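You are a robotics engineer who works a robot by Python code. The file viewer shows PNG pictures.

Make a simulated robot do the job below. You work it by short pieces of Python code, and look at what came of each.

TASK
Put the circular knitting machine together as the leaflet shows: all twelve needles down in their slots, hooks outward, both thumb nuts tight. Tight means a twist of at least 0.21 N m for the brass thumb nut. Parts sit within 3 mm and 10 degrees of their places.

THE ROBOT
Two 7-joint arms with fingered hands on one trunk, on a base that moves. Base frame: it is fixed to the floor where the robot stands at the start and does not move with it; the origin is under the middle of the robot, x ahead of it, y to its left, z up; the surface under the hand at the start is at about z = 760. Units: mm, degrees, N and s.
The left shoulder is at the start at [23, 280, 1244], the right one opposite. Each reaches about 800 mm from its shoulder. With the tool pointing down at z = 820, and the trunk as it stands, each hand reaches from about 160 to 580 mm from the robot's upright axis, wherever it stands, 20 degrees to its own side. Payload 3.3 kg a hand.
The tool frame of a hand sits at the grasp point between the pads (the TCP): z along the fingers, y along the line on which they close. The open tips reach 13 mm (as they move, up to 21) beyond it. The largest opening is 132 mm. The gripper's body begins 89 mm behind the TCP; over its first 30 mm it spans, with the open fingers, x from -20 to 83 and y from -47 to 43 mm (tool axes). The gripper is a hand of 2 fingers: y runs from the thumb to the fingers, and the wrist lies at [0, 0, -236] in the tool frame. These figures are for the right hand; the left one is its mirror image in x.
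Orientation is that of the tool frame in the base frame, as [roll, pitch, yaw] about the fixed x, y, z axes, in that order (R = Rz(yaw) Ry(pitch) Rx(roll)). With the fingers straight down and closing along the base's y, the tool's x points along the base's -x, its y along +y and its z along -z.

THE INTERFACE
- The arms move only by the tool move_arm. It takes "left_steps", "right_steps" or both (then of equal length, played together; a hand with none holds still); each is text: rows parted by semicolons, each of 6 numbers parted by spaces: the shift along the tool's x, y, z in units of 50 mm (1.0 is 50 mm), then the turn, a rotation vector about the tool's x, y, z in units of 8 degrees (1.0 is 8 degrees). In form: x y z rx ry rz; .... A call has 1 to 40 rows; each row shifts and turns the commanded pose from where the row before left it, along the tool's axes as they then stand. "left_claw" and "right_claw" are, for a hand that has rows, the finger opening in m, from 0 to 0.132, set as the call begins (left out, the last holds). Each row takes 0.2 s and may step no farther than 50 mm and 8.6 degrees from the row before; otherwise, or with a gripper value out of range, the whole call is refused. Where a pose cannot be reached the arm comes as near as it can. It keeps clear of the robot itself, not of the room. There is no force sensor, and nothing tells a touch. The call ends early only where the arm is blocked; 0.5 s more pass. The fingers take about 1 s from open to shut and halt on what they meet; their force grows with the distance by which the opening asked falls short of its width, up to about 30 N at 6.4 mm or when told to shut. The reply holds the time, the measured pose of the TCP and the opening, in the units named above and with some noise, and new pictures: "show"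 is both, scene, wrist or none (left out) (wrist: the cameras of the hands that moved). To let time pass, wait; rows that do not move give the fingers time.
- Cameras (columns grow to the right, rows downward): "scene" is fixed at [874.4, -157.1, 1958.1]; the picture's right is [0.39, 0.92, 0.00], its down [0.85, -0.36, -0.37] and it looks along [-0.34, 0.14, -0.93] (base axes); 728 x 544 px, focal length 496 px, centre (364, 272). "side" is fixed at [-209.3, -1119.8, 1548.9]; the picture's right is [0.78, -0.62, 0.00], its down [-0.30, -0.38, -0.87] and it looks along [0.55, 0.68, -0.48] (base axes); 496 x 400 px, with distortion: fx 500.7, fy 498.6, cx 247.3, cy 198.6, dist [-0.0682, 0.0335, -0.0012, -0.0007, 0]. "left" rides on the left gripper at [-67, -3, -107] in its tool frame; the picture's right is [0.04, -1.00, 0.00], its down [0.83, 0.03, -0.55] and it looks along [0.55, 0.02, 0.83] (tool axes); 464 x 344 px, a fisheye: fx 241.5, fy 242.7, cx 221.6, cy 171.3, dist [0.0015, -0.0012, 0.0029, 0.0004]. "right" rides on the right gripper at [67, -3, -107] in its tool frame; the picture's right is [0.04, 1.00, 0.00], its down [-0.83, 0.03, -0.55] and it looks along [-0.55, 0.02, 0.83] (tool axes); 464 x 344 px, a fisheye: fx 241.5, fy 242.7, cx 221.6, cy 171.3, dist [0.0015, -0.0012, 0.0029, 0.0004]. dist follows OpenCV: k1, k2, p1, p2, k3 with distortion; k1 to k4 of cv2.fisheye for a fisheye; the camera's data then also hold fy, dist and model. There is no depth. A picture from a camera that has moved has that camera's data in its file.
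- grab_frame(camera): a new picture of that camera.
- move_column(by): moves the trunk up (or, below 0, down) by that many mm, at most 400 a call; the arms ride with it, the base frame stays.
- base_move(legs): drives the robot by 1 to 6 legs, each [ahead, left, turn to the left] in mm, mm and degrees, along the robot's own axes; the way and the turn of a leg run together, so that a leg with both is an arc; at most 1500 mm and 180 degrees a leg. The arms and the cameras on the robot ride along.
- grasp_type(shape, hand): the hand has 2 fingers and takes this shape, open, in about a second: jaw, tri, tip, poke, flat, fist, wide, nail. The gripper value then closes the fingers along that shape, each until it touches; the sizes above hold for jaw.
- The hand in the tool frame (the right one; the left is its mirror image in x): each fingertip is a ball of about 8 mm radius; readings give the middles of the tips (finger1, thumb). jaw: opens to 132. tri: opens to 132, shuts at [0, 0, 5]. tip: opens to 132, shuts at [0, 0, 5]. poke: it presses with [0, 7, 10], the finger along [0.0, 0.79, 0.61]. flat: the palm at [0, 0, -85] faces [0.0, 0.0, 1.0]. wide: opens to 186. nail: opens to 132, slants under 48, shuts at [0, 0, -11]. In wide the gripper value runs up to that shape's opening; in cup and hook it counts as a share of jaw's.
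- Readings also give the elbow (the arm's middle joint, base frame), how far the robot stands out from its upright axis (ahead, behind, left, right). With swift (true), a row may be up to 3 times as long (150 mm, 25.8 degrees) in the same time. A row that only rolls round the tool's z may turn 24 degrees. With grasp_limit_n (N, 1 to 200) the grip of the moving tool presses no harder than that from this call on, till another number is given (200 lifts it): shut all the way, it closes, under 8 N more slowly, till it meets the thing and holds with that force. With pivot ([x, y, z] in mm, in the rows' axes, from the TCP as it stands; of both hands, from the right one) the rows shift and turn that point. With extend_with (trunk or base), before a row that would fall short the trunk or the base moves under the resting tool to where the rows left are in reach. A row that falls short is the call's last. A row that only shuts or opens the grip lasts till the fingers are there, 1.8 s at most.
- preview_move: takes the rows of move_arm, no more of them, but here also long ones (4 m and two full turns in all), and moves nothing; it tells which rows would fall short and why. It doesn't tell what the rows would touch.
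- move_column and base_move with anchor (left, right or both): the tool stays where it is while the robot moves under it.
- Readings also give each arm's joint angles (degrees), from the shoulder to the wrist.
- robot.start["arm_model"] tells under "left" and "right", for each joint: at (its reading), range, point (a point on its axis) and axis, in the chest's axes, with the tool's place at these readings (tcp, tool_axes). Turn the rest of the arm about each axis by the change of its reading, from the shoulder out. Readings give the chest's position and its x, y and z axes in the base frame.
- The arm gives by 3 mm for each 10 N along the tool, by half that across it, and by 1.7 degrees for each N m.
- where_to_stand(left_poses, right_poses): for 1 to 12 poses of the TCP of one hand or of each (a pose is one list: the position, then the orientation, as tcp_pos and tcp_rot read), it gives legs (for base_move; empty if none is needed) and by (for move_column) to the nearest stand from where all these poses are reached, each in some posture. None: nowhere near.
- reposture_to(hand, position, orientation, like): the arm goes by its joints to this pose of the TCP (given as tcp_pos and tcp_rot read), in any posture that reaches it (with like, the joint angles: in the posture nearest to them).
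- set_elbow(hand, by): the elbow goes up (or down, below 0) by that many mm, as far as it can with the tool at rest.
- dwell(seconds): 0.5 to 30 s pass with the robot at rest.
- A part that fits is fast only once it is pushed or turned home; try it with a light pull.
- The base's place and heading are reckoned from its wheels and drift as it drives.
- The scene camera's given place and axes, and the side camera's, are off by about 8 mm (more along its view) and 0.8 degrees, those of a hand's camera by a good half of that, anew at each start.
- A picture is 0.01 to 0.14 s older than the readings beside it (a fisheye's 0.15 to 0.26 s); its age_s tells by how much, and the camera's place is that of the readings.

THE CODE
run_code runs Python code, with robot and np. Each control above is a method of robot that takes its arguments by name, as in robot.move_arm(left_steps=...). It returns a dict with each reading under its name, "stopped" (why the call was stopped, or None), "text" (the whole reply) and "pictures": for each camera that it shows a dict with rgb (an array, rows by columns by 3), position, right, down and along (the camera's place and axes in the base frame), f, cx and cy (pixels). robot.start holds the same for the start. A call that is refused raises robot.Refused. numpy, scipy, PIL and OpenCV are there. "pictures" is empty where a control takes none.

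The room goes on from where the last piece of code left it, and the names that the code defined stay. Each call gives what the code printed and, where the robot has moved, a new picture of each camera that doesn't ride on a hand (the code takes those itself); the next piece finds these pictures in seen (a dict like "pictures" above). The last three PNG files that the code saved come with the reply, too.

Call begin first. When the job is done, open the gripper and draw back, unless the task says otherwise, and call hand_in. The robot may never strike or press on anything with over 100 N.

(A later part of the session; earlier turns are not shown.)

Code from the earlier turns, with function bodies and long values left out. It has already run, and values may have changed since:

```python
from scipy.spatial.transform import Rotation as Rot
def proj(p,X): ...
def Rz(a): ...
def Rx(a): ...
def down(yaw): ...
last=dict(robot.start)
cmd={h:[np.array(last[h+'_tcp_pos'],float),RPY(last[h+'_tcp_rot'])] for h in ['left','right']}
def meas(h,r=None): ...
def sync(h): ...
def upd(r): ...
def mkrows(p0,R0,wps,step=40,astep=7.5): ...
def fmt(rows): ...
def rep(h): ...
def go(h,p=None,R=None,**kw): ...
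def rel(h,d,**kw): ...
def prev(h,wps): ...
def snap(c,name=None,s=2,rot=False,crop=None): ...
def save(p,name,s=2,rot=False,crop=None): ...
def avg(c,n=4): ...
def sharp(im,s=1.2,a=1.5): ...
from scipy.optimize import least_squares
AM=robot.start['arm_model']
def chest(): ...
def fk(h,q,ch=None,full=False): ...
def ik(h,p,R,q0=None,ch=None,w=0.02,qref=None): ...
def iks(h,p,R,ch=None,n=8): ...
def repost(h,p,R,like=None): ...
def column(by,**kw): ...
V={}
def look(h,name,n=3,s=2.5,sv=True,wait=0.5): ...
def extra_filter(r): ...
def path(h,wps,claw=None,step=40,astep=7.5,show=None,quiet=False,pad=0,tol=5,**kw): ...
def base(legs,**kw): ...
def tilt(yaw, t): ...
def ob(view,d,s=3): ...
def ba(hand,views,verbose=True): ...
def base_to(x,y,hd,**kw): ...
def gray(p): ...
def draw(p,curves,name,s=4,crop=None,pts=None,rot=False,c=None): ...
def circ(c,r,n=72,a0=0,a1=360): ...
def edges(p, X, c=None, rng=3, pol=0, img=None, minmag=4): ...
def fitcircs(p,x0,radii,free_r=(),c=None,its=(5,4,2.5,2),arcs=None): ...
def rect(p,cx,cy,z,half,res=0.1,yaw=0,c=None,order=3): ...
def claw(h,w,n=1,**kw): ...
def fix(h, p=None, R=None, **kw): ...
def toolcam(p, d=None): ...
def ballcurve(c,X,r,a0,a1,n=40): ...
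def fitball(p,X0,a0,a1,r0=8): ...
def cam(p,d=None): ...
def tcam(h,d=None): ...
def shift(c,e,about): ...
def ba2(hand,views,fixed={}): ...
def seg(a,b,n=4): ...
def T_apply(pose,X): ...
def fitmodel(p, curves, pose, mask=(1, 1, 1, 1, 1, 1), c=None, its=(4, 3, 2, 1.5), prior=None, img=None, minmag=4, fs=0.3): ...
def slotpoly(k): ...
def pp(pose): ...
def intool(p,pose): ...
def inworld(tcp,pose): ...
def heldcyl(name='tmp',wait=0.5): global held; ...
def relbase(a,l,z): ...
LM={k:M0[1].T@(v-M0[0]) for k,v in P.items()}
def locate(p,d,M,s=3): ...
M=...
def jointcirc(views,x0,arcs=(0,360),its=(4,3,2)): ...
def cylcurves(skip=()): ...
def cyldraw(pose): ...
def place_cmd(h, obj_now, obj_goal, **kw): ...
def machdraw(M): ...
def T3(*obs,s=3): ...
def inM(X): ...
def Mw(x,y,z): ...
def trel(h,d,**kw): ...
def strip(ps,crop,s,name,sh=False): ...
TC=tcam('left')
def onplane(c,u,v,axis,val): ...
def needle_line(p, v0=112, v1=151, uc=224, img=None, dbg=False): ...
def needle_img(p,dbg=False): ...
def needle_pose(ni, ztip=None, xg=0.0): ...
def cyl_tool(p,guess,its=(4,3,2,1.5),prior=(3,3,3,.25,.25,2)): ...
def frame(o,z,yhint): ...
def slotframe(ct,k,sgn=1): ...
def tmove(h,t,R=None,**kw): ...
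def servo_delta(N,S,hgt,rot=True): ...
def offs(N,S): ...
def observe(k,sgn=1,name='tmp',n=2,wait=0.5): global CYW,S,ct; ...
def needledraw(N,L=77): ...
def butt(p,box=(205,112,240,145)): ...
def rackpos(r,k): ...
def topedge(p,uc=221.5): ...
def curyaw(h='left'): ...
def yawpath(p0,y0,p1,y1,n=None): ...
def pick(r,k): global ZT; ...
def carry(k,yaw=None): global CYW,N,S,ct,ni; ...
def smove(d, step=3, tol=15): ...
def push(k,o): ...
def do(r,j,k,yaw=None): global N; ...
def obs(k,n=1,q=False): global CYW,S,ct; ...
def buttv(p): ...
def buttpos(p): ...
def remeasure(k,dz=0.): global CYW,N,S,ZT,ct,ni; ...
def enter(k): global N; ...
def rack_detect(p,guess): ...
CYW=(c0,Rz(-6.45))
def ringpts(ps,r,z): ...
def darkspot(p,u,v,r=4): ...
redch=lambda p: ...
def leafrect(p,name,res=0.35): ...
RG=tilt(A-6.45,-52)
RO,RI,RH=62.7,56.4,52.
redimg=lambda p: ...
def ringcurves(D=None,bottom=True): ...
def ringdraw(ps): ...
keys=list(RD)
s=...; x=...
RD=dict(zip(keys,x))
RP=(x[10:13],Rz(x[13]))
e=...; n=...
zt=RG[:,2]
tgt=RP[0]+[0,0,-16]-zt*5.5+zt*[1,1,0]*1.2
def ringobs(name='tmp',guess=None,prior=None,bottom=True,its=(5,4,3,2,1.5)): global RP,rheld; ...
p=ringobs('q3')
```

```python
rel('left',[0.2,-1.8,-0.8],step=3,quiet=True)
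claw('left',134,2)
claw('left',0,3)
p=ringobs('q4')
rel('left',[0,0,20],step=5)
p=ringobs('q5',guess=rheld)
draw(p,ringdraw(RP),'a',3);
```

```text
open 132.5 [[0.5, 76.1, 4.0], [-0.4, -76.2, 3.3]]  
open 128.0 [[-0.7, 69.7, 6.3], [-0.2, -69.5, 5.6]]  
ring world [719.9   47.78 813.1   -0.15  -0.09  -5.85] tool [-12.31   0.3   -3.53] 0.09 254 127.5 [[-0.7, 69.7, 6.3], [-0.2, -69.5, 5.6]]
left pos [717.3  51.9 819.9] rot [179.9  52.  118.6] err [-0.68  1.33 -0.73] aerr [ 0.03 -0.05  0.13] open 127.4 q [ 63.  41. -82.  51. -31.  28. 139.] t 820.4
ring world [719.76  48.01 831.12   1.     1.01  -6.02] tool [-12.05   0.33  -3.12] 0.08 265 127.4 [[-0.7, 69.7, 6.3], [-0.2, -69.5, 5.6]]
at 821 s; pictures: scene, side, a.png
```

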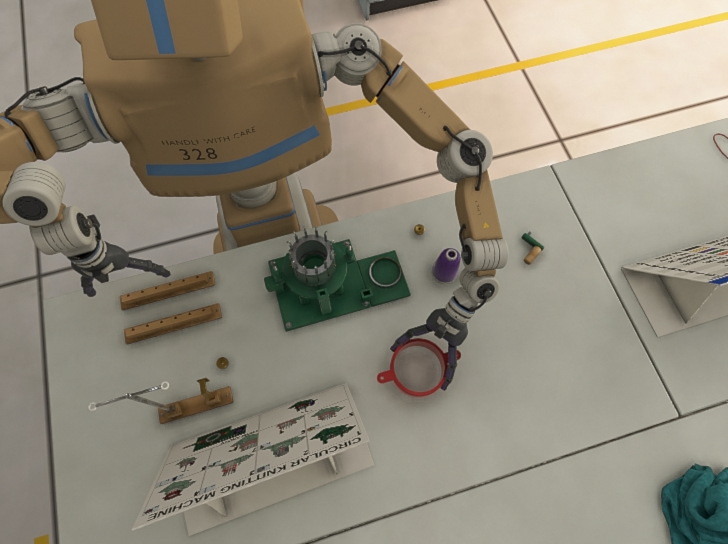

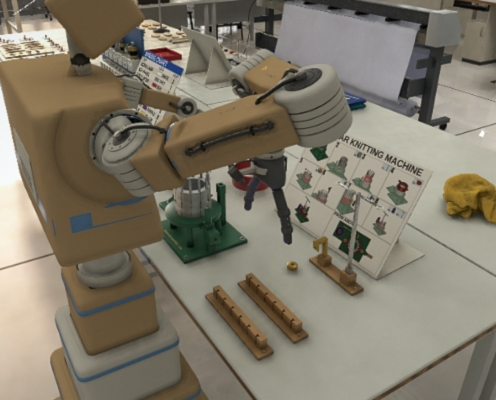

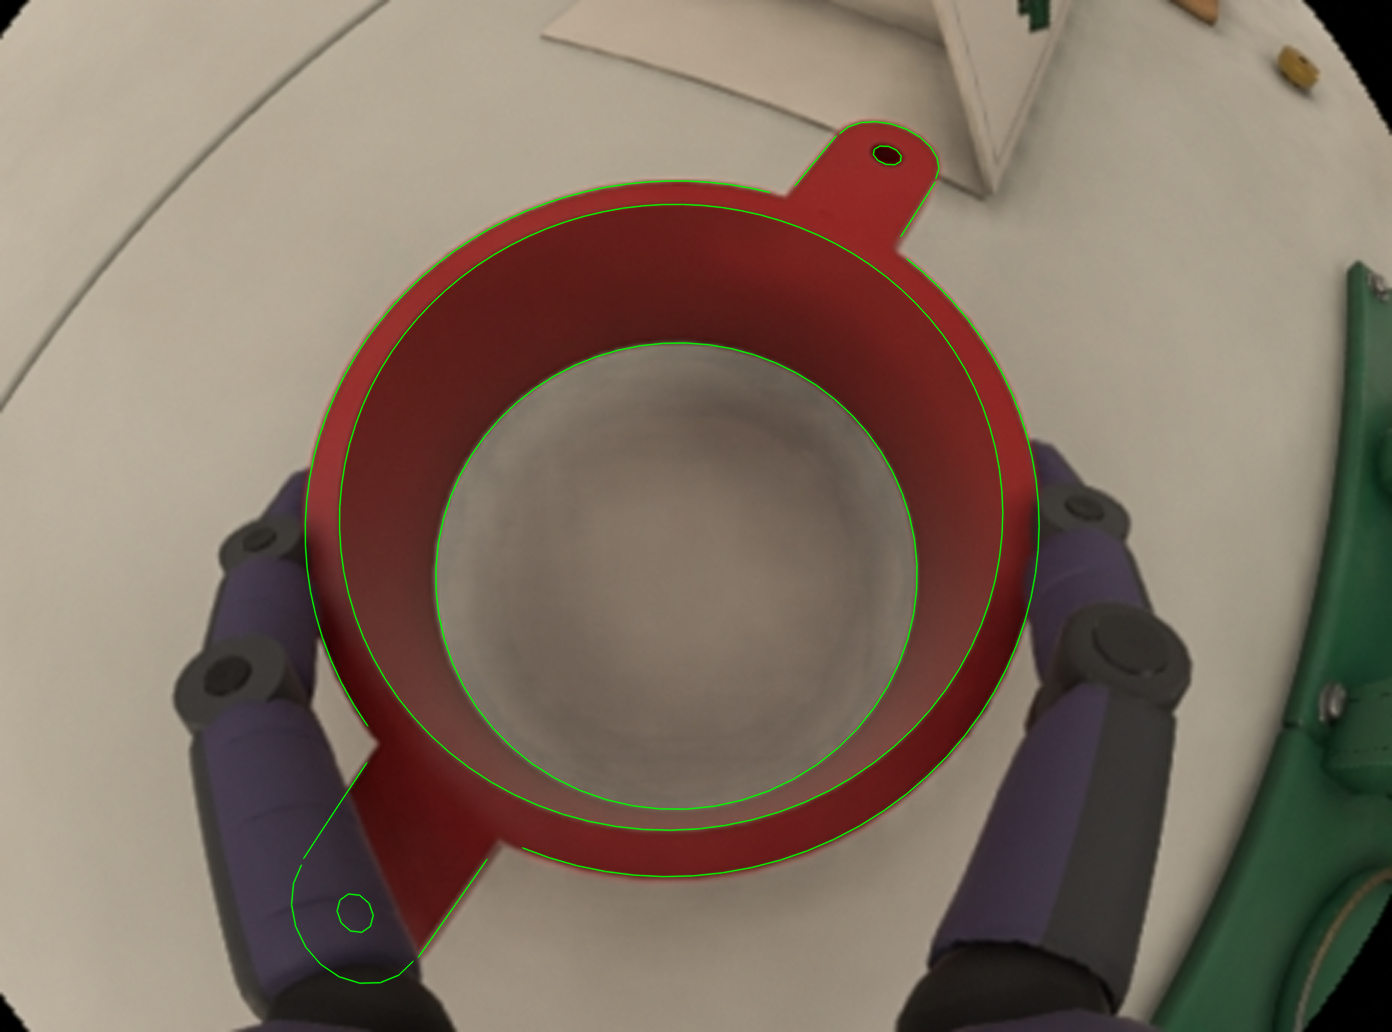

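```python
import inspect
print(RP, rheld, M, LM, CYW)
rep('left'); rep('right')
```

```text
(array([719.76,  48.01, 831.12]), array([[ 0.99,  0.11,  0.02],
       [-0.1 ,  0.99, -0.02],
       [-0.02,  0.02,  1.  ]])) (array([-12.05,   0.33,  -3.12]), array([[-0.34,  0.49, -0.8 ],
       [ 0.82,  0.57,  0.  ],
       [ 0.46, -0.66, -0.6 ]])) (array([408.7 , -85.73, 849.93]), array([[ 0.99,  0.11,  0.  ],
       [-0.11,  0.99,  0.  ],
       [ 0.  ,  0.  ,  1.  ]])) {'sFR': array([ 97.89, -97.59, -76.63]), 'sBL': array([-72.63,  98.08, -76.55]), 'sBR': array([-72.65, -97.59, -76.67]), 'cFR': array([ 109.46, -109.62,  -81.9 ]), 'cBL': array([-84.36, 109.63, -83.18]), 'cBR': array([ -83.92, -109.76,  -81.97]), 'eFL': array([108.48, 212.17, -78.83]), 'eBL': array([-19.16, 213.83, -81.52]), 'stL': array([-0.01, 86.91, 64.06]), 'stR': array([  0.12, -87.43,  64.33]), 'kF': array([42.54,  0.29,  3.1 ]), 'kB': array([-42.58,   0.28,   2.82]), 'fs': array([87.86,  0.17, 51.59]), 'ms': array([ 84.95, 104.58, -43.14]), 'n1': array([-56.59, 293.83, -73.9 ]), 'n2': array([ 142.56, -270.11,  -73.89]), 'r1': array([ -79.27, -258.55,  -77.55]), 'r2': array([  10.13, -259.17,  -77.99]), 'lug': array([292.41,  78.14, -38.09]), 'cone': array([ 72.02, 317.5 ,  25.68])} (array([409.7, -86.2, 927.3]), array([[ 0.99,  0.11,  0.  ],
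       [-0.11,  0.99, -0.  ],
       [-0.  ,  0.  ,  1.  ]]))
left pos [717.1  52.2 819.7] rot [180.   52.  118.6] err [-0.88  1.63 -0.93] aerr [-0.    0.    0.05] open 127.4 q [ 63.  41. -82.  51. -31.  28. 139.] t 820.9
right pos [ 360.  -452.4 1010.2] rot [-180.    -0.2  173. ] err [0.7 1.  0.6] aerr [ 0.01  0.1  -0.  ] open 131.8 q [122.  46. -99. 137. -83.  25.  91.] t 820.9
at 821 s; pictures: none, as the robot has not moved
```

```python
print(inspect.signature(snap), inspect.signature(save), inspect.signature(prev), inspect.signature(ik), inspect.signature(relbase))
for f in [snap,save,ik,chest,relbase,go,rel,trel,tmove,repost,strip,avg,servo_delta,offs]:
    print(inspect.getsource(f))
p=ringobs('r0'); draw(p,ringdraw(rheld),'a',s=2.5,c=TC)
save(snap('scene'),'b',2); save(snap('side'),'c',2.5)
```

```text
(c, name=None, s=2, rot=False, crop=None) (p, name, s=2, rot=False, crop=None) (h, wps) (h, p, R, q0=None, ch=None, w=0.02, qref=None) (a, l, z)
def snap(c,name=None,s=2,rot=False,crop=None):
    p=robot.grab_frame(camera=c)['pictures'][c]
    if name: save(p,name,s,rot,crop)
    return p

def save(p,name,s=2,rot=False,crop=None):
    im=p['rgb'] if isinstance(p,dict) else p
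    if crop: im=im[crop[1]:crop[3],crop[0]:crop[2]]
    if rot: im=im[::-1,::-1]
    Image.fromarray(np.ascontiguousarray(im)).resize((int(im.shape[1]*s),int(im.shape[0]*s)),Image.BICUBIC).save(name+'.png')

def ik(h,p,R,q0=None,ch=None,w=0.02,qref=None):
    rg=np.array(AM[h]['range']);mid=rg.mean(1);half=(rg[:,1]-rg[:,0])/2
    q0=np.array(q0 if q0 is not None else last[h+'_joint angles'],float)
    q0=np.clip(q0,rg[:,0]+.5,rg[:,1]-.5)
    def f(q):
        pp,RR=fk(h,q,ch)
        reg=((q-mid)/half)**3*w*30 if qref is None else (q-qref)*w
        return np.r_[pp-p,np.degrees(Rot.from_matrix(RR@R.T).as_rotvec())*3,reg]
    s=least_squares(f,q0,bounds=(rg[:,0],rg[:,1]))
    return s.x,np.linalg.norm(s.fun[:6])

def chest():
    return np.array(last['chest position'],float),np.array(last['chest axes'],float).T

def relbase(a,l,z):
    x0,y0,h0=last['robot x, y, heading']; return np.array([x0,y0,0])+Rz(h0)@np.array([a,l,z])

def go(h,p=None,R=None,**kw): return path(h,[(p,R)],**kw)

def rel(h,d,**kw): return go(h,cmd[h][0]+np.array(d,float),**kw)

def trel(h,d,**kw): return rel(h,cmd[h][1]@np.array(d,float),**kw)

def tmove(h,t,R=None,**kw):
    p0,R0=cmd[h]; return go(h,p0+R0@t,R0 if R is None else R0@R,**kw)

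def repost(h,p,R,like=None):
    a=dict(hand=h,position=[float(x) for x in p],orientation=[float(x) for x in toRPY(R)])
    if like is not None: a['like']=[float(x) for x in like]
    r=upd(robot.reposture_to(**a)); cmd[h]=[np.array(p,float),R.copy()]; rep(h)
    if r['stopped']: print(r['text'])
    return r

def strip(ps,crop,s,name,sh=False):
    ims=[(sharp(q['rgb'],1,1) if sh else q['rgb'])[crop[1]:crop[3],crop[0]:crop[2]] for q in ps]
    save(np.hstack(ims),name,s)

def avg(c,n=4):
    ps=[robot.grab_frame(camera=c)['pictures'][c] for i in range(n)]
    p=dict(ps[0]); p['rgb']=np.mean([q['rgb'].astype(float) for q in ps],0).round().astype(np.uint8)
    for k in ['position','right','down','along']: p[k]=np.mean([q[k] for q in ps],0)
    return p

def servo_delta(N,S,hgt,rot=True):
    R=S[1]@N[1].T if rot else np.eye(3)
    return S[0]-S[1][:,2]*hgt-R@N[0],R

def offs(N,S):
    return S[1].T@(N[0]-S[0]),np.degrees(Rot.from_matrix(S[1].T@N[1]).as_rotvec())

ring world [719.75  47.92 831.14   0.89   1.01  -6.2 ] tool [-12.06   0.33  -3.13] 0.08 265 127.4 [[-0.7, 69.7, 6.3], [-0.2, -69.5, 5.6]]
at 821 s; pictures: scene, side, a.png, b.png, c.png
```

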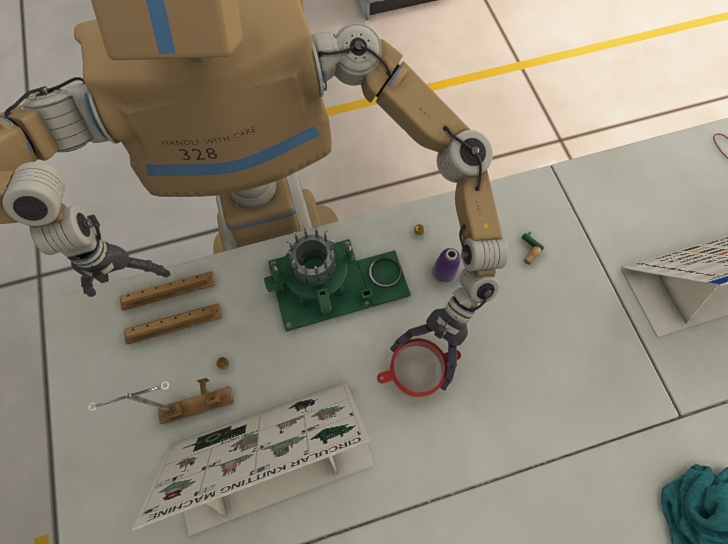

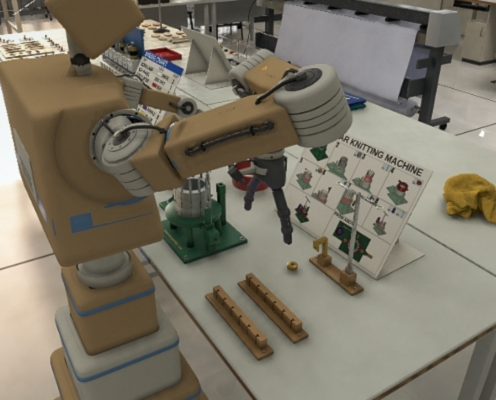

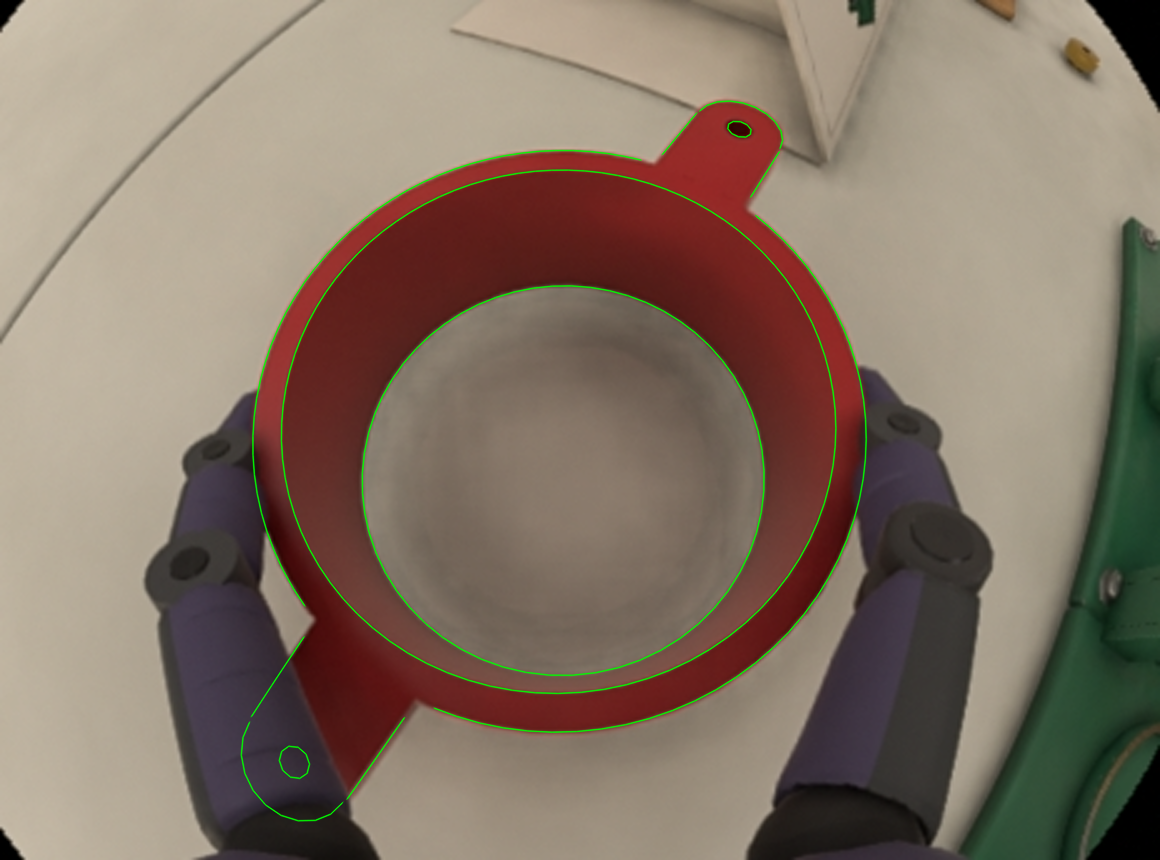

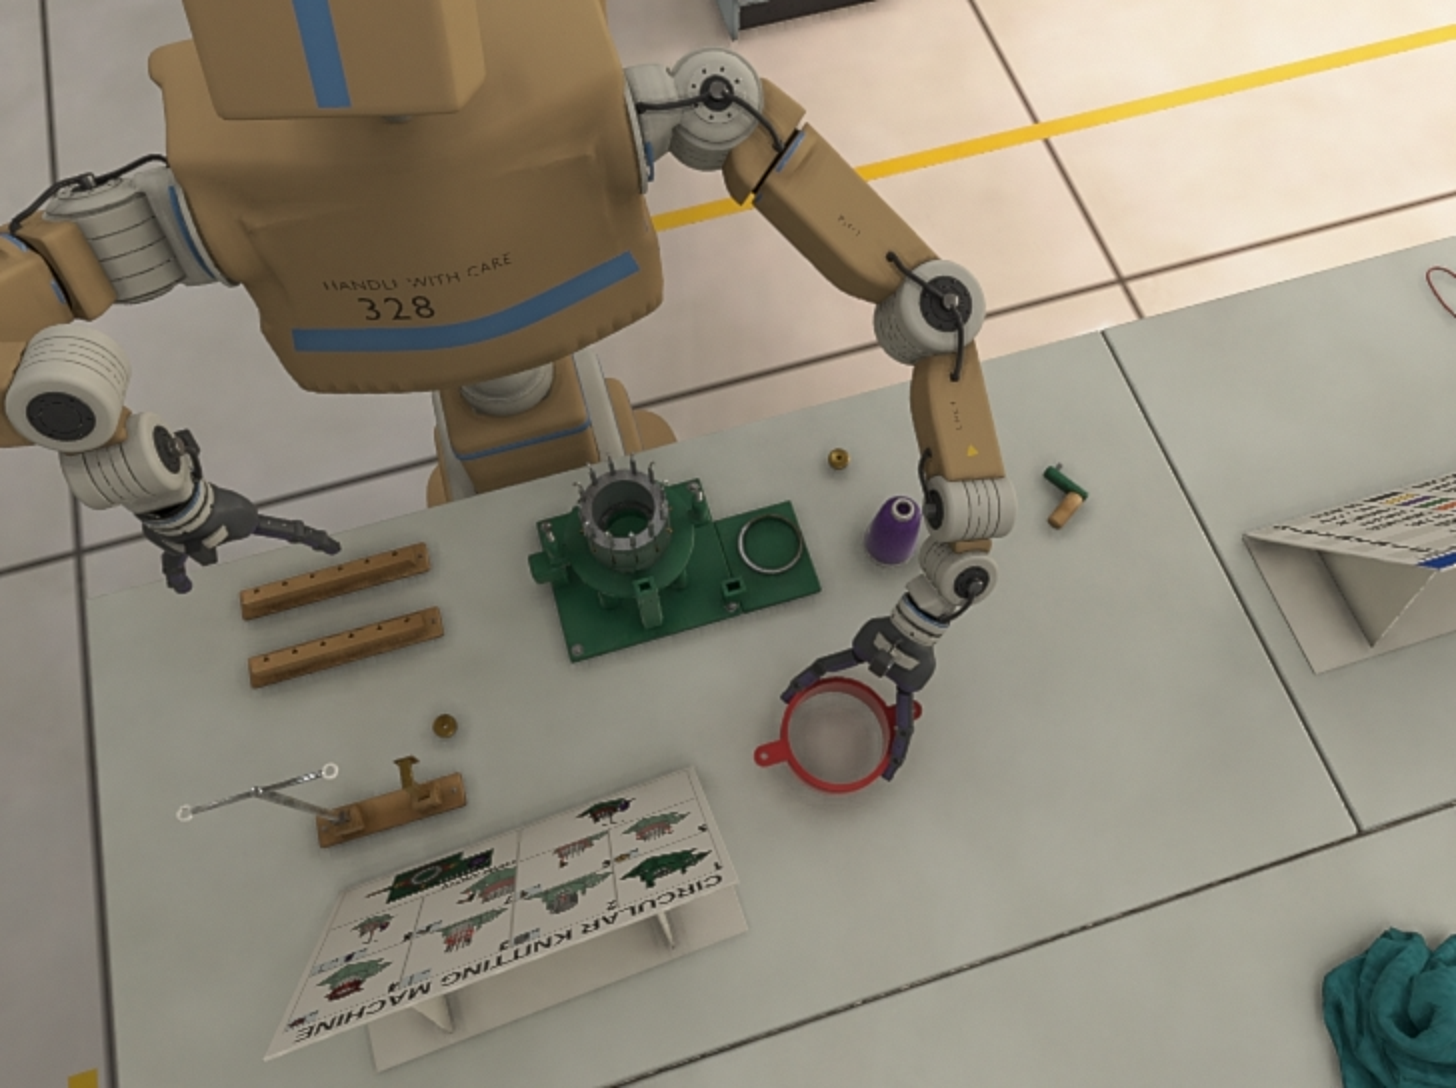

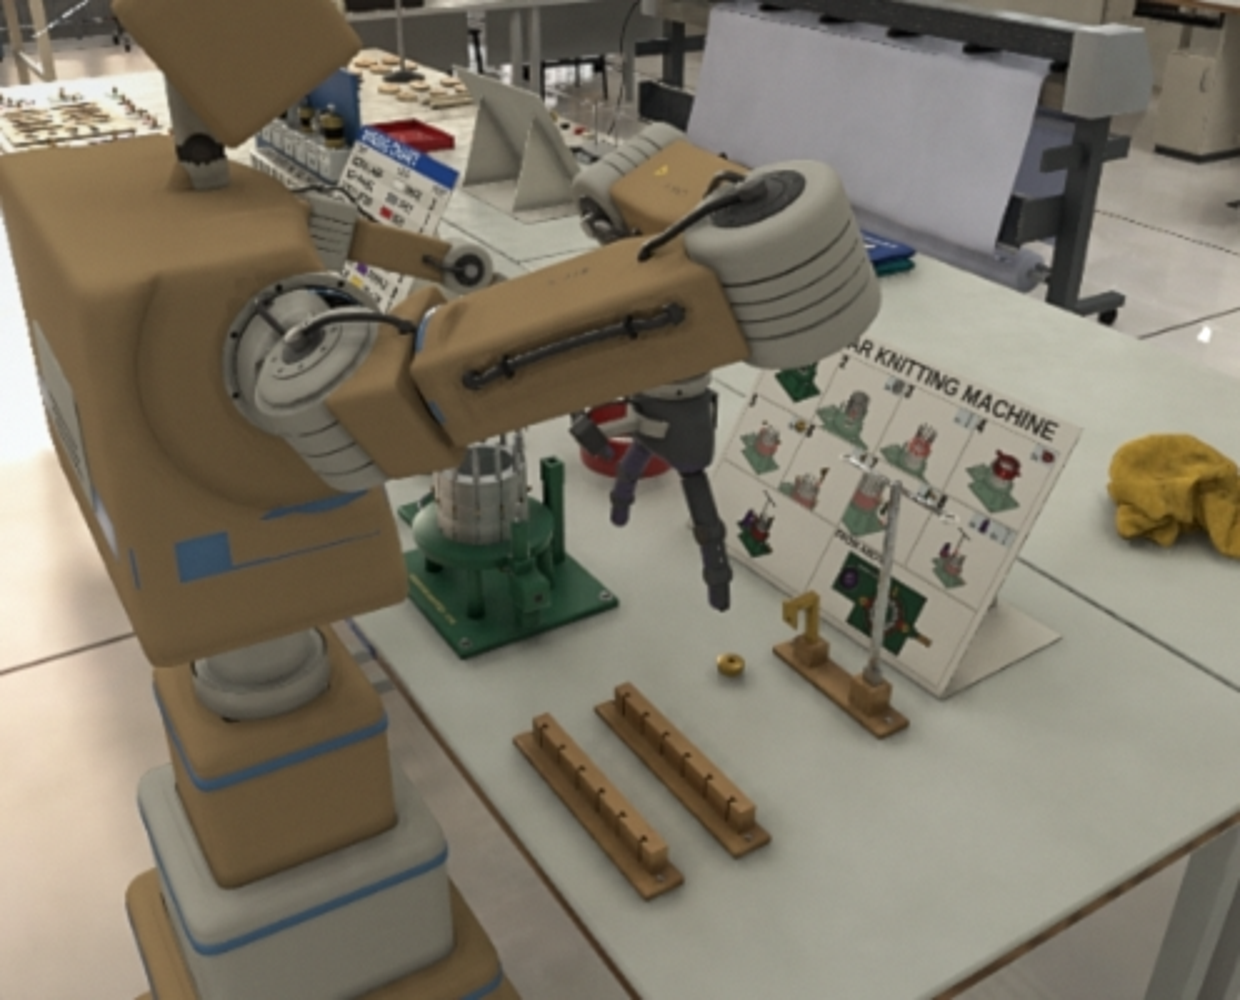

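```python
print(last['chest position'],last['chest axes'],last['trunk travel left (down, up)'],last['robot x, y, heading'])
c0,A0=chest()
def tool_for(objpose,held):
    R=objpose[1]@held[1].T; return objpose[0]-R@held[0],R
Rm=Rz(-6.4)
for bx,by,dz in [(-120,0,50),(-150,-100,50),(-150,-200,50),(-180,-100,80),(-180,-200,80),(-120,-300,50),(-200,-150,20),(-150,-150,110)]:
    d=Rz(-6.9)@np.array([bx,by,dz]);ch=(c0+d,A0)
    out=[]
    for z in (1035,903):
        p,R=tool_for((np.array([409.7,-86.2,z]),Rm),rheld)
        q,e=ik('left',p,R,ch=ch);out.append((q.round(0).tolist(),round(e,1)))
    print((bx,by,dz),ch[0].round(0),out)
print(AM['left']['range'])
```

```text
[121.6, -149.8, 1208.3] [[0.9924, -0.1206, -0.026], [0.1206, 0.9927, -0.0005], [0.0259, -0.0026, 0.9997]] [-490.0, 271.0] [106.7, -149.2, -6.9]
(-120, 0, 50) [   2. -135. 1258.] [([32.0, 29.0, -17.0, 127.0, -84.0, -28.0, 172.0], np.float64(5.5)), ([15.0, 32.0, -28.0, 112.0, -49.0, -29.0, 136.0], np.float64(0.0))]
(-150, -100, 50) [ -39. -231. 1258.] [([44.0, 61.0, -39.0, 120.0, -53.0, -6.0, 166.0], np.float64(0.0)), ([18.0, 46.0, -26.0, 103.0, -49.0, -9.0, 135.0], np.float64(0.0))]
(-150, -200, 50) [ -51. -330. 1258.] [([32.0, 73.0, -27.0, 110.0, -52.0, 12.0, 154.0], np.float64(0.0)), ([17.0, 58.0, -25.0, 93.0, -48.0, 9.0, 130.0], np.float64(0.0))]
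(-180, -100, 80) [ -69. -227. 1288.] [([41.0, 55.0, -38.0, 109.0, -54.0, -6.0, 156.0], np.float64(0.0)), ([23.0, 41.0, -28.0, 90.0, -49.0, -7.0, 127.0], np.float64(0.0))]
(-180, -200, 80) [ -81. -327. 1288.] [([38.0, 66.0, -35.0, 99.0, -52.0, 11.0, 147.0], np.float64(0.0)), ([26.0, 53.0, -33.0, 79.0, -48.0, 11.0, 124.0], np.float64(0.0))]
(-120, -300, 50) [ -34. -433. 1258.] [([35.0, 90.0, -45.0, 100.0, -36.0, 33.0, 148.0], np.float64(0.0)), ([12.0, 69.0, -24.0, 82.0, -46.0, 28.0, 123.0], np.float64(0.0))]
(-200, -150, 20) [ -95. -275. 1228.] [([58.0, 63.0, -47.0, 104.0, -56.0, 7.0, 160.0], np.float64(0.0)), ([33.0, 52.0, -34.0, 91.0, -51.0, 2.0, 137.0], np.float64(0.0))]
(-150, -150, 110) [ -45. -281. 1318.] [([25.0, 61.0, -27.0, 110.0, -51.0, 0.0, 148.0], np.float64(0.0)), ([15.0, 46.0, -25.0, 87.0, -46.0, 1.0, 121.0], np.float64(0.0))]
[[-66.0, 170.0], [-23.0, 147.0], [-147.0, 147.0], [2.0, 144.0], [-84.0, 84.0], [-115.0, 115.0], [-172.0, 172.0]]
at 821 s; pictures: none, as the robot has not moved
```

```python
sync('left')
rel('left',[0,0,30],step=10)
column(90)
print(prev('left',[(cmd['left'][0]+[0,0,90],None)]))
rel('left',[0,0,1030-cmd['left'][0][2]],step=20)
p=ringobs('r1'); draw(p,ringdraw(rheld),'a',s=2.5,c=TC)
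```

```text
left pos [715.5  51.9 850.8] rot [179.8  52.1 118.7] err [-1.6 -0.2  1.1] aerr [ 0.09 -0.16  0.44] open 127.3 q [ 65.  44. -79.  58. -34.  24. 141.] t 822.3
None [120.1, -150.0, 1297.3] [[0.9926, -0.1206, -0.0111], [0.1206, 0.9927, -0.0005], [0.0111, -0.0008, 0.9999]] [-580.0, 181.0]
left pos [717.2  52.1 940. ] rot [179.9  52.1 118.7] err [0. 0. 0.] aerr [0. 0. 0.] open 127.4 q [ 56.  36. -46.  46. -58.  12. 117.] t 824.0
right pos [ 361.  -453.3 1097.9] rot [-180.    -0.2  173. ] err [0. 0. 0.] aerr [0. 0. 0.] open 131.8 q [121.  46. -99. 136. -84.  24.  91.] t 824.0
every row is in reach
left fingertips at the last pose, as now bent (base frame): [[781.0, 81.0, 1027.0], [659.0, 14.0, 1027.0]]
{'stopped': None, 'text': 'every row is in reach\nleft fingertips at the last pose, as now bent (base frame): [[781.0, 81.0, 1027.0], [659.0, 14.0, 1027.0]]', 'every row is in reach': '', 'left fingertips at the last pose, as now bent (base frame)': [[781.0, 81.0, 1027.0], [659.0, 14.0, 1027.0]], 'pictures': {}}
left pos [ 717.4   53.5 1032. ] rot [179.9  51.9 118.5] err [0.2 1.4 2. ] aerr [ 0.18  0.1  -0.2 ] open 127.4 q [ 60.  42. -40.  60. -68.   5. 129.] t 825.3
ring world [690.52 119.28 958.71 -66.26 -15.3  -45.67] tool [101.11   7.86 -10.86] 0.15 24 127.4 [[-0.7, 68.7, 6.3], [-0.2, -69.5, 5.6]]
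at 826 s; pictures: scene, side, a.png
```

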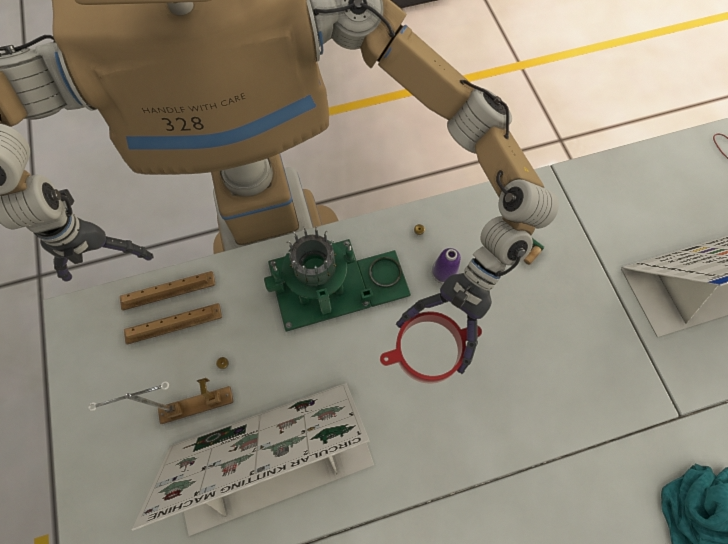

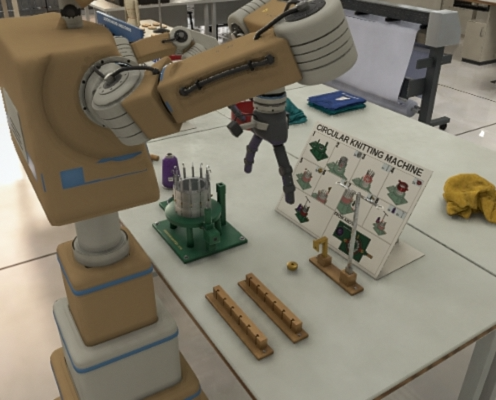

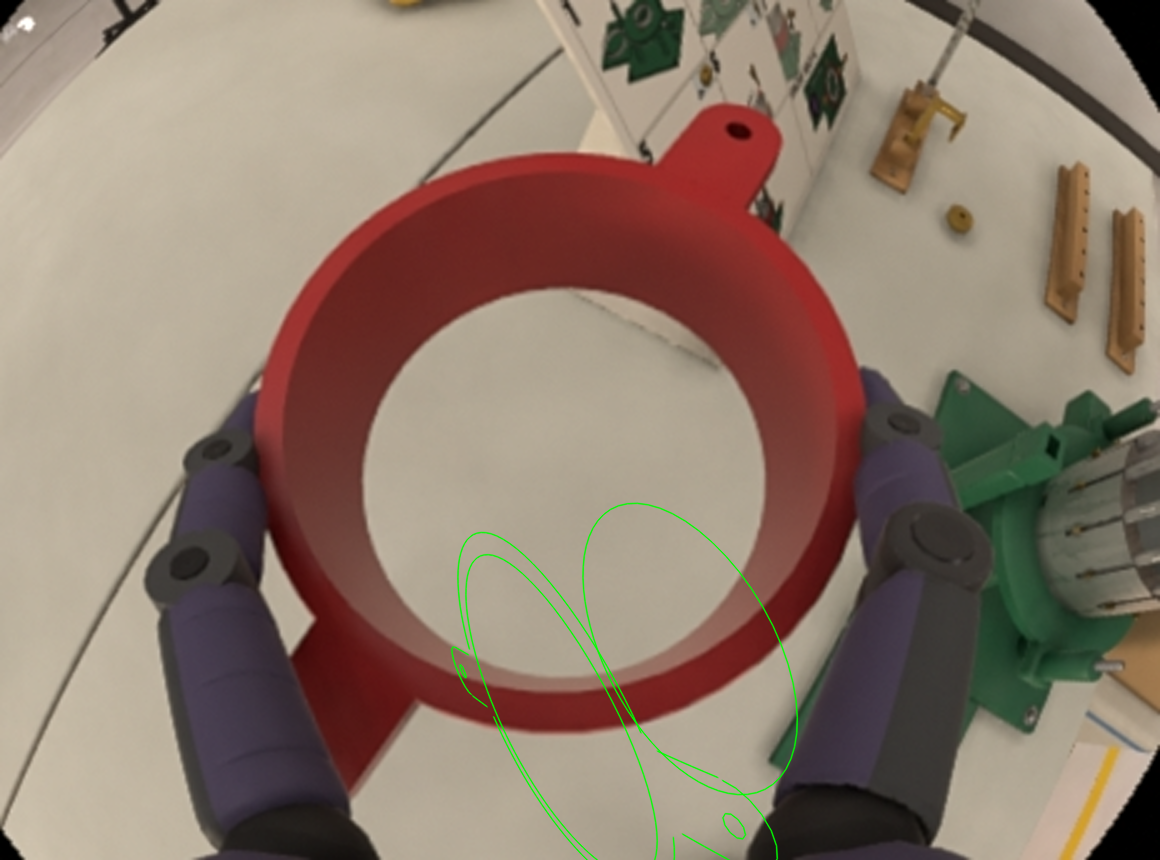

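```python
g=(np.array([-12.06,0.33,-3.13]),Rot.from_matrix(np.array([[-0.34,0.49,-0.8],[0.82,0.57,0.],[0.46,-0.66,-0.6]])).as_matrix())
rheld,e,n=fitmodel(V['r0'],ringcurves(),g,c=TC,its=(6,5,4,3,2,1.5));print(rheld,e,n)
rheld0=rheld
def robs(name='tmp',**kw): return ringobs(name,guess=rheld,**kw)
p=robs('r1')
base([[-180,0,0],[0,-150,0]])
p=robs('r2'); draw(p,ringdraw(rheld),'a',s=2.5,c=TC)
```

```text
(array([-12.06,   0.33,  -3.13]), array([[-0.34,  0.49, -0.8 ],
       [ 0.82,  0.57,  0.  ],
       [ 0.46, -0.66, -0.6 ]])) 0.08302261842311759 265
ring world [ 719.92   48.83 1042.79    1.56    1.47   -6.17] tool [-12.06   0.08  -2.91] 0.09 244 127.4 [[-0.7, 68.7, 6.3], [-0.2, -69.5, 5.6]]
None [] [-84.8, -278.4, -6.6] [649.0, 296.0, 534.0, 531.0]
left pos [ 522.5  -75.7 1032.3] rot [179.9  52.  118.7] err [0. 0. 0.] aerr [0. 0. 0.] open 127.4 q [ 60.  42. -40.  60. -68.   6. 129.] t 829.5
right pos [ 164.8 -580.2 1100.4] rot [180.   -0.1 173.3] err [0. 0. 0.] aerr [0. 0. 0.] open 131.8 q [121.  46. -99. 136. -84.  25.  91.] t 829.5
ring world [ 525.2   -80.04 1043.34    1.72    1.45   -5.79] tool [-12.     0.1   -2.74] 0.1 238 127.4 [[-0.7, 68.7, 6.3], [-0.2, -69.5, 5.6]]
at 830 s; pictures: scene, side, a.png
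```

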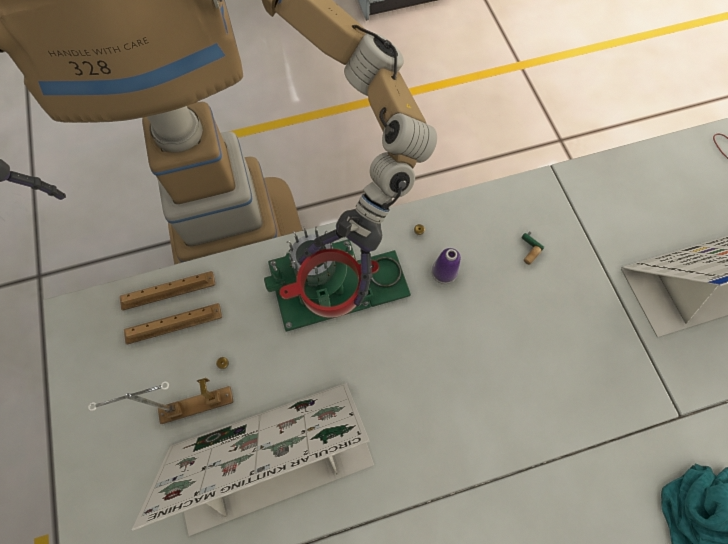

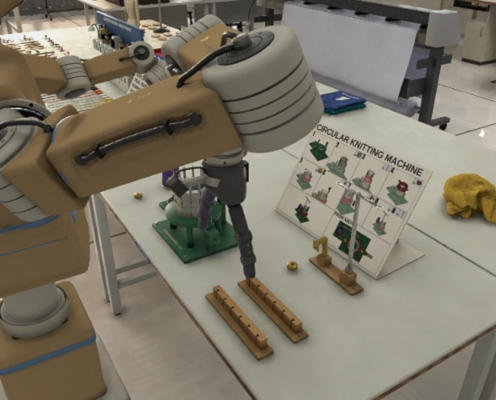

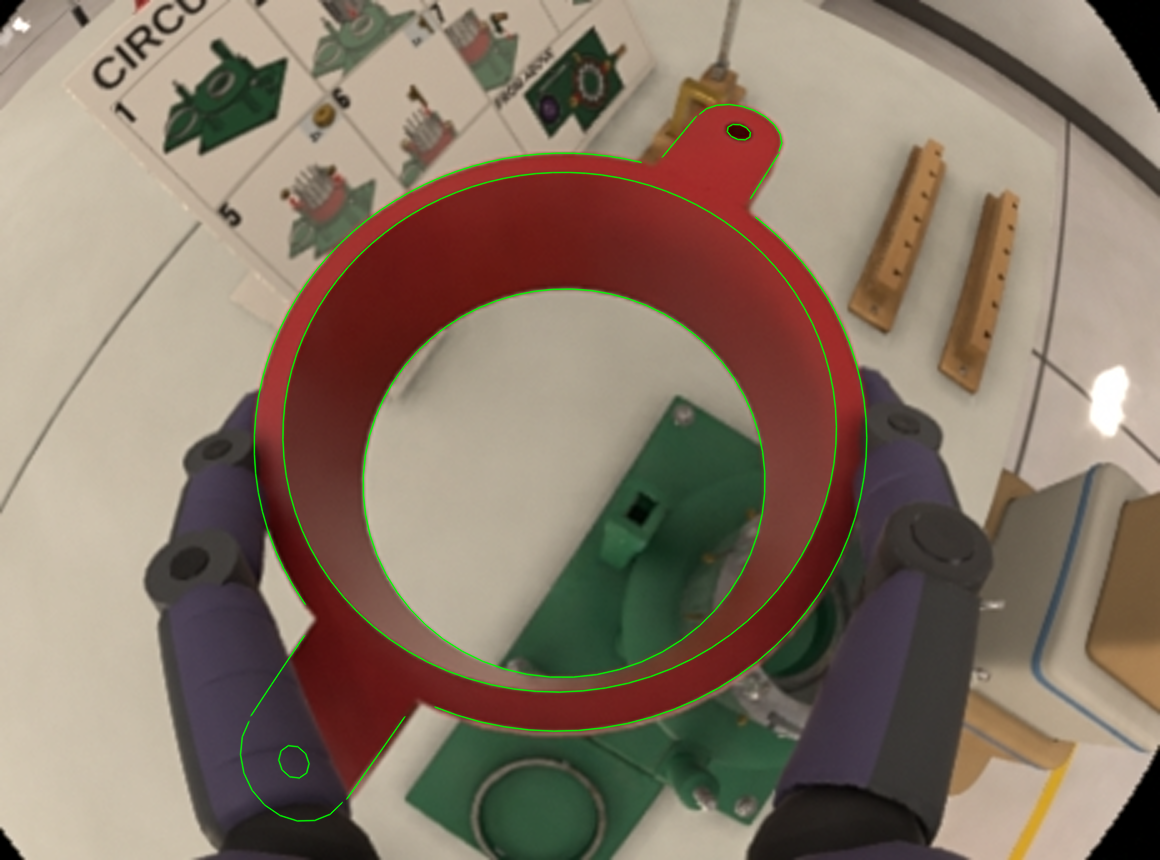

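```python
pt,Rt=tool_for((np.array([409.7,-86.2,1040]),Rz(-6.4)),rheld)
sync('left')
go('left',pt,Rt,step=20)
p=robs('r3')
ps,e,n=cyl_tool(p,CYW,its=(6,5,4,3,2,1.5));print(pp(inworld(p['tcp'],ps)),e,n)
draw(p,ringdraw(rheld)+cyldraw(ps),'a',s=3,c=TC); save(p,'b',3)
```

```text
left pos [ 405.6  -81.2 1028.2] rot [179.7  54.3 117.7] err [-1.8   0.8  -0.46] aerr [-0.1   0.06 -0.26] open 126.9 q [ 30.  56. -23. 104. -60.   1. 147.] t 831.7
ring world [ 407.38  -85.52 1039.46    0.42    0.51   -6.79] tool [-11.96  -0.28  -2.65] 0.1 261 126.9 [[-0.7, 68.7, 6.3], [-0.3, -70.0, 5.1]]
[410.05 -84.93 928.3   -0.49  -0.41  -7.23] 0.1444740777603722 241
at 832 s; pictures: scene, side, a.png, b.png
```

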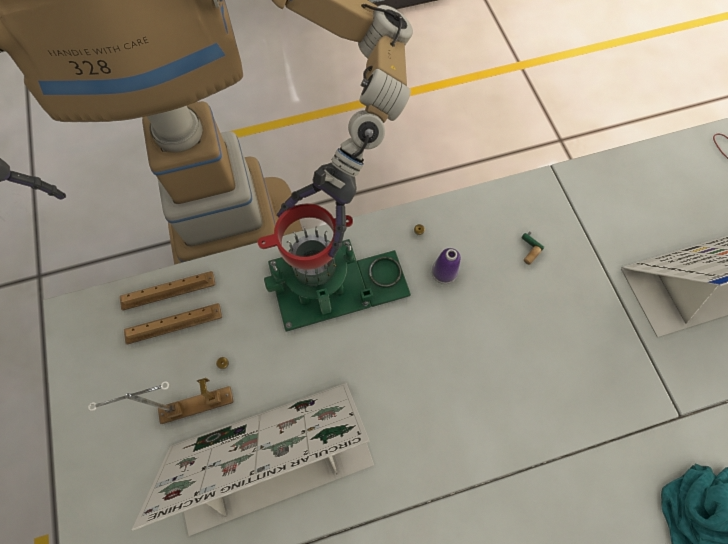

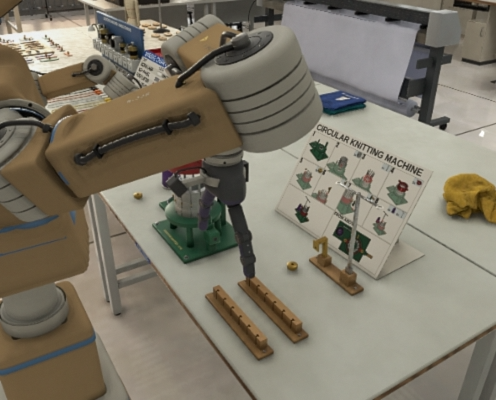

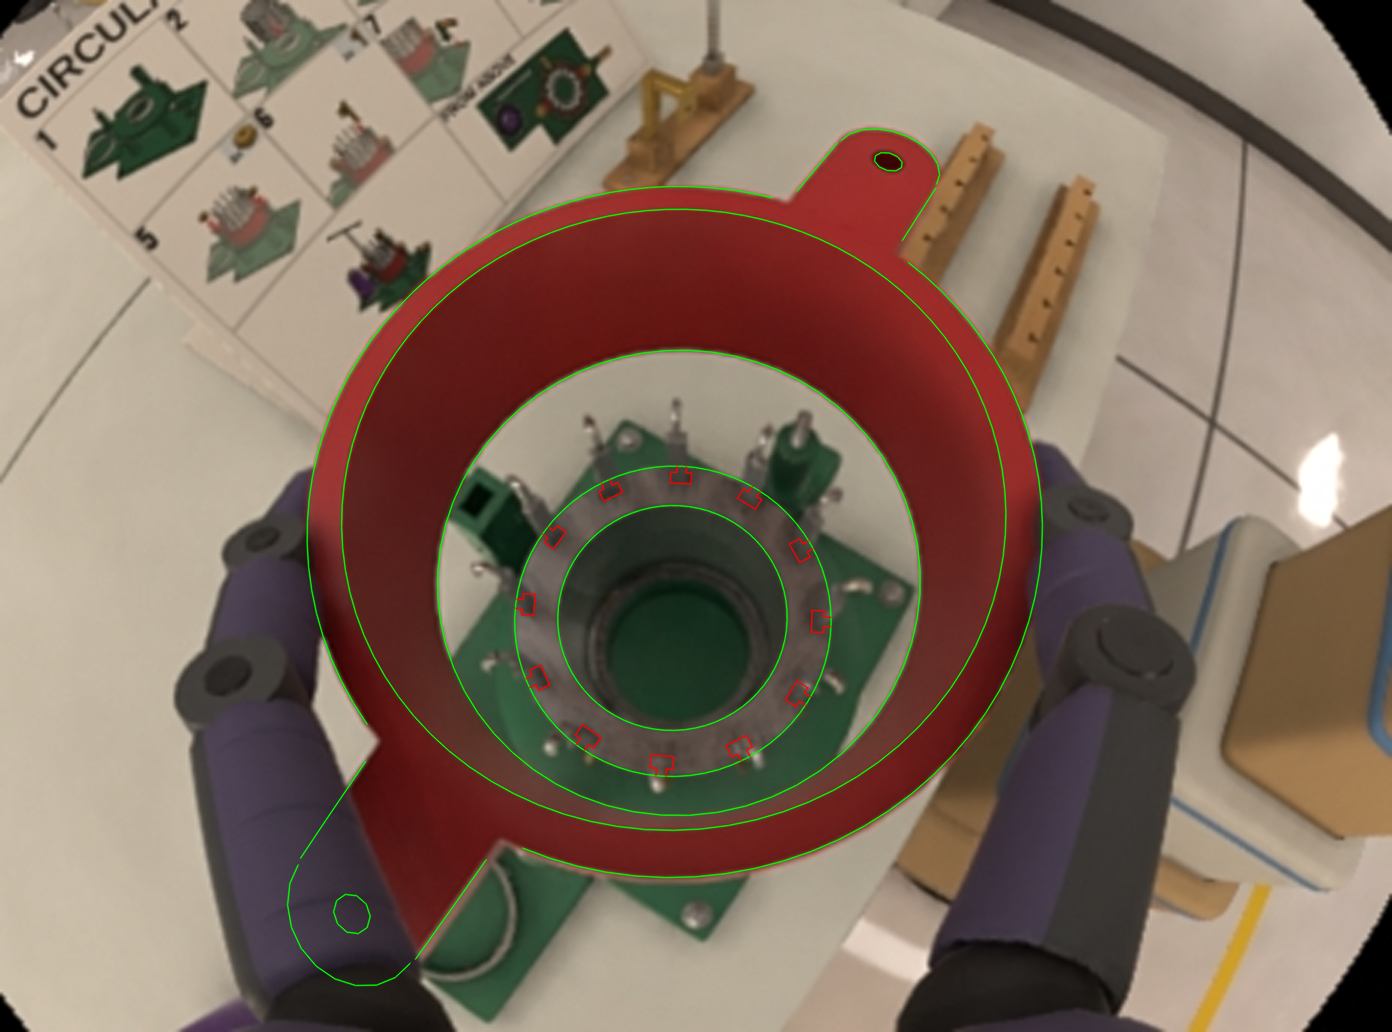

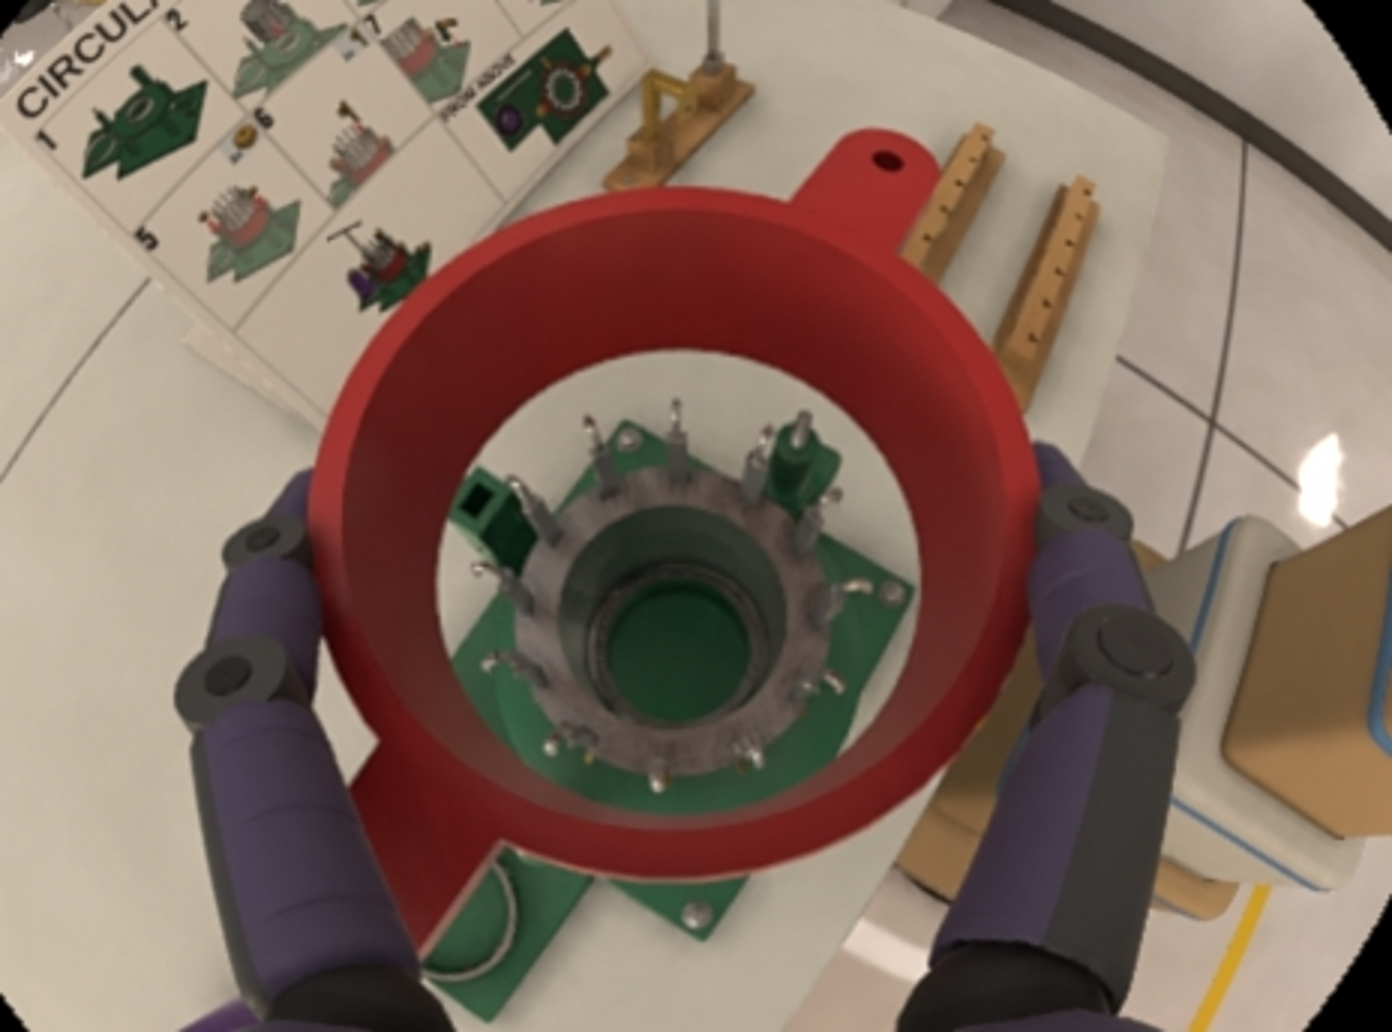

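```python
CY=inworld(p['tcp'],ps)
Mn=locate(p,{'stR':(803,418),'fs':(478,497),'sFR':(629,438),'sBR':(892,594),'sBL':(697,914)},M)
print(pp(Mn), pp(CY))
X=T_apply(Mn,np.array([LM[k] for k in ['stR','fs','sFR','sBR','sBL']]))
draw(p,[],'a',s=6,crop=(130,110,330,320),pts=X)
```

```text
res {'stR': [0.6, -0.6], 'fs': [-0.1, 0.6], 'sFR': [0.1, 0.3], 'sBR': [-0.2, -0.2], 'sBL': [-0.5, -0.1]}
[410.02 -86.53 849.74   0.     0.    -6.46] [410.05 -84.93 928.3   -0.49  -0.41  -7.23]
at 832 s; pictures: a.png
```

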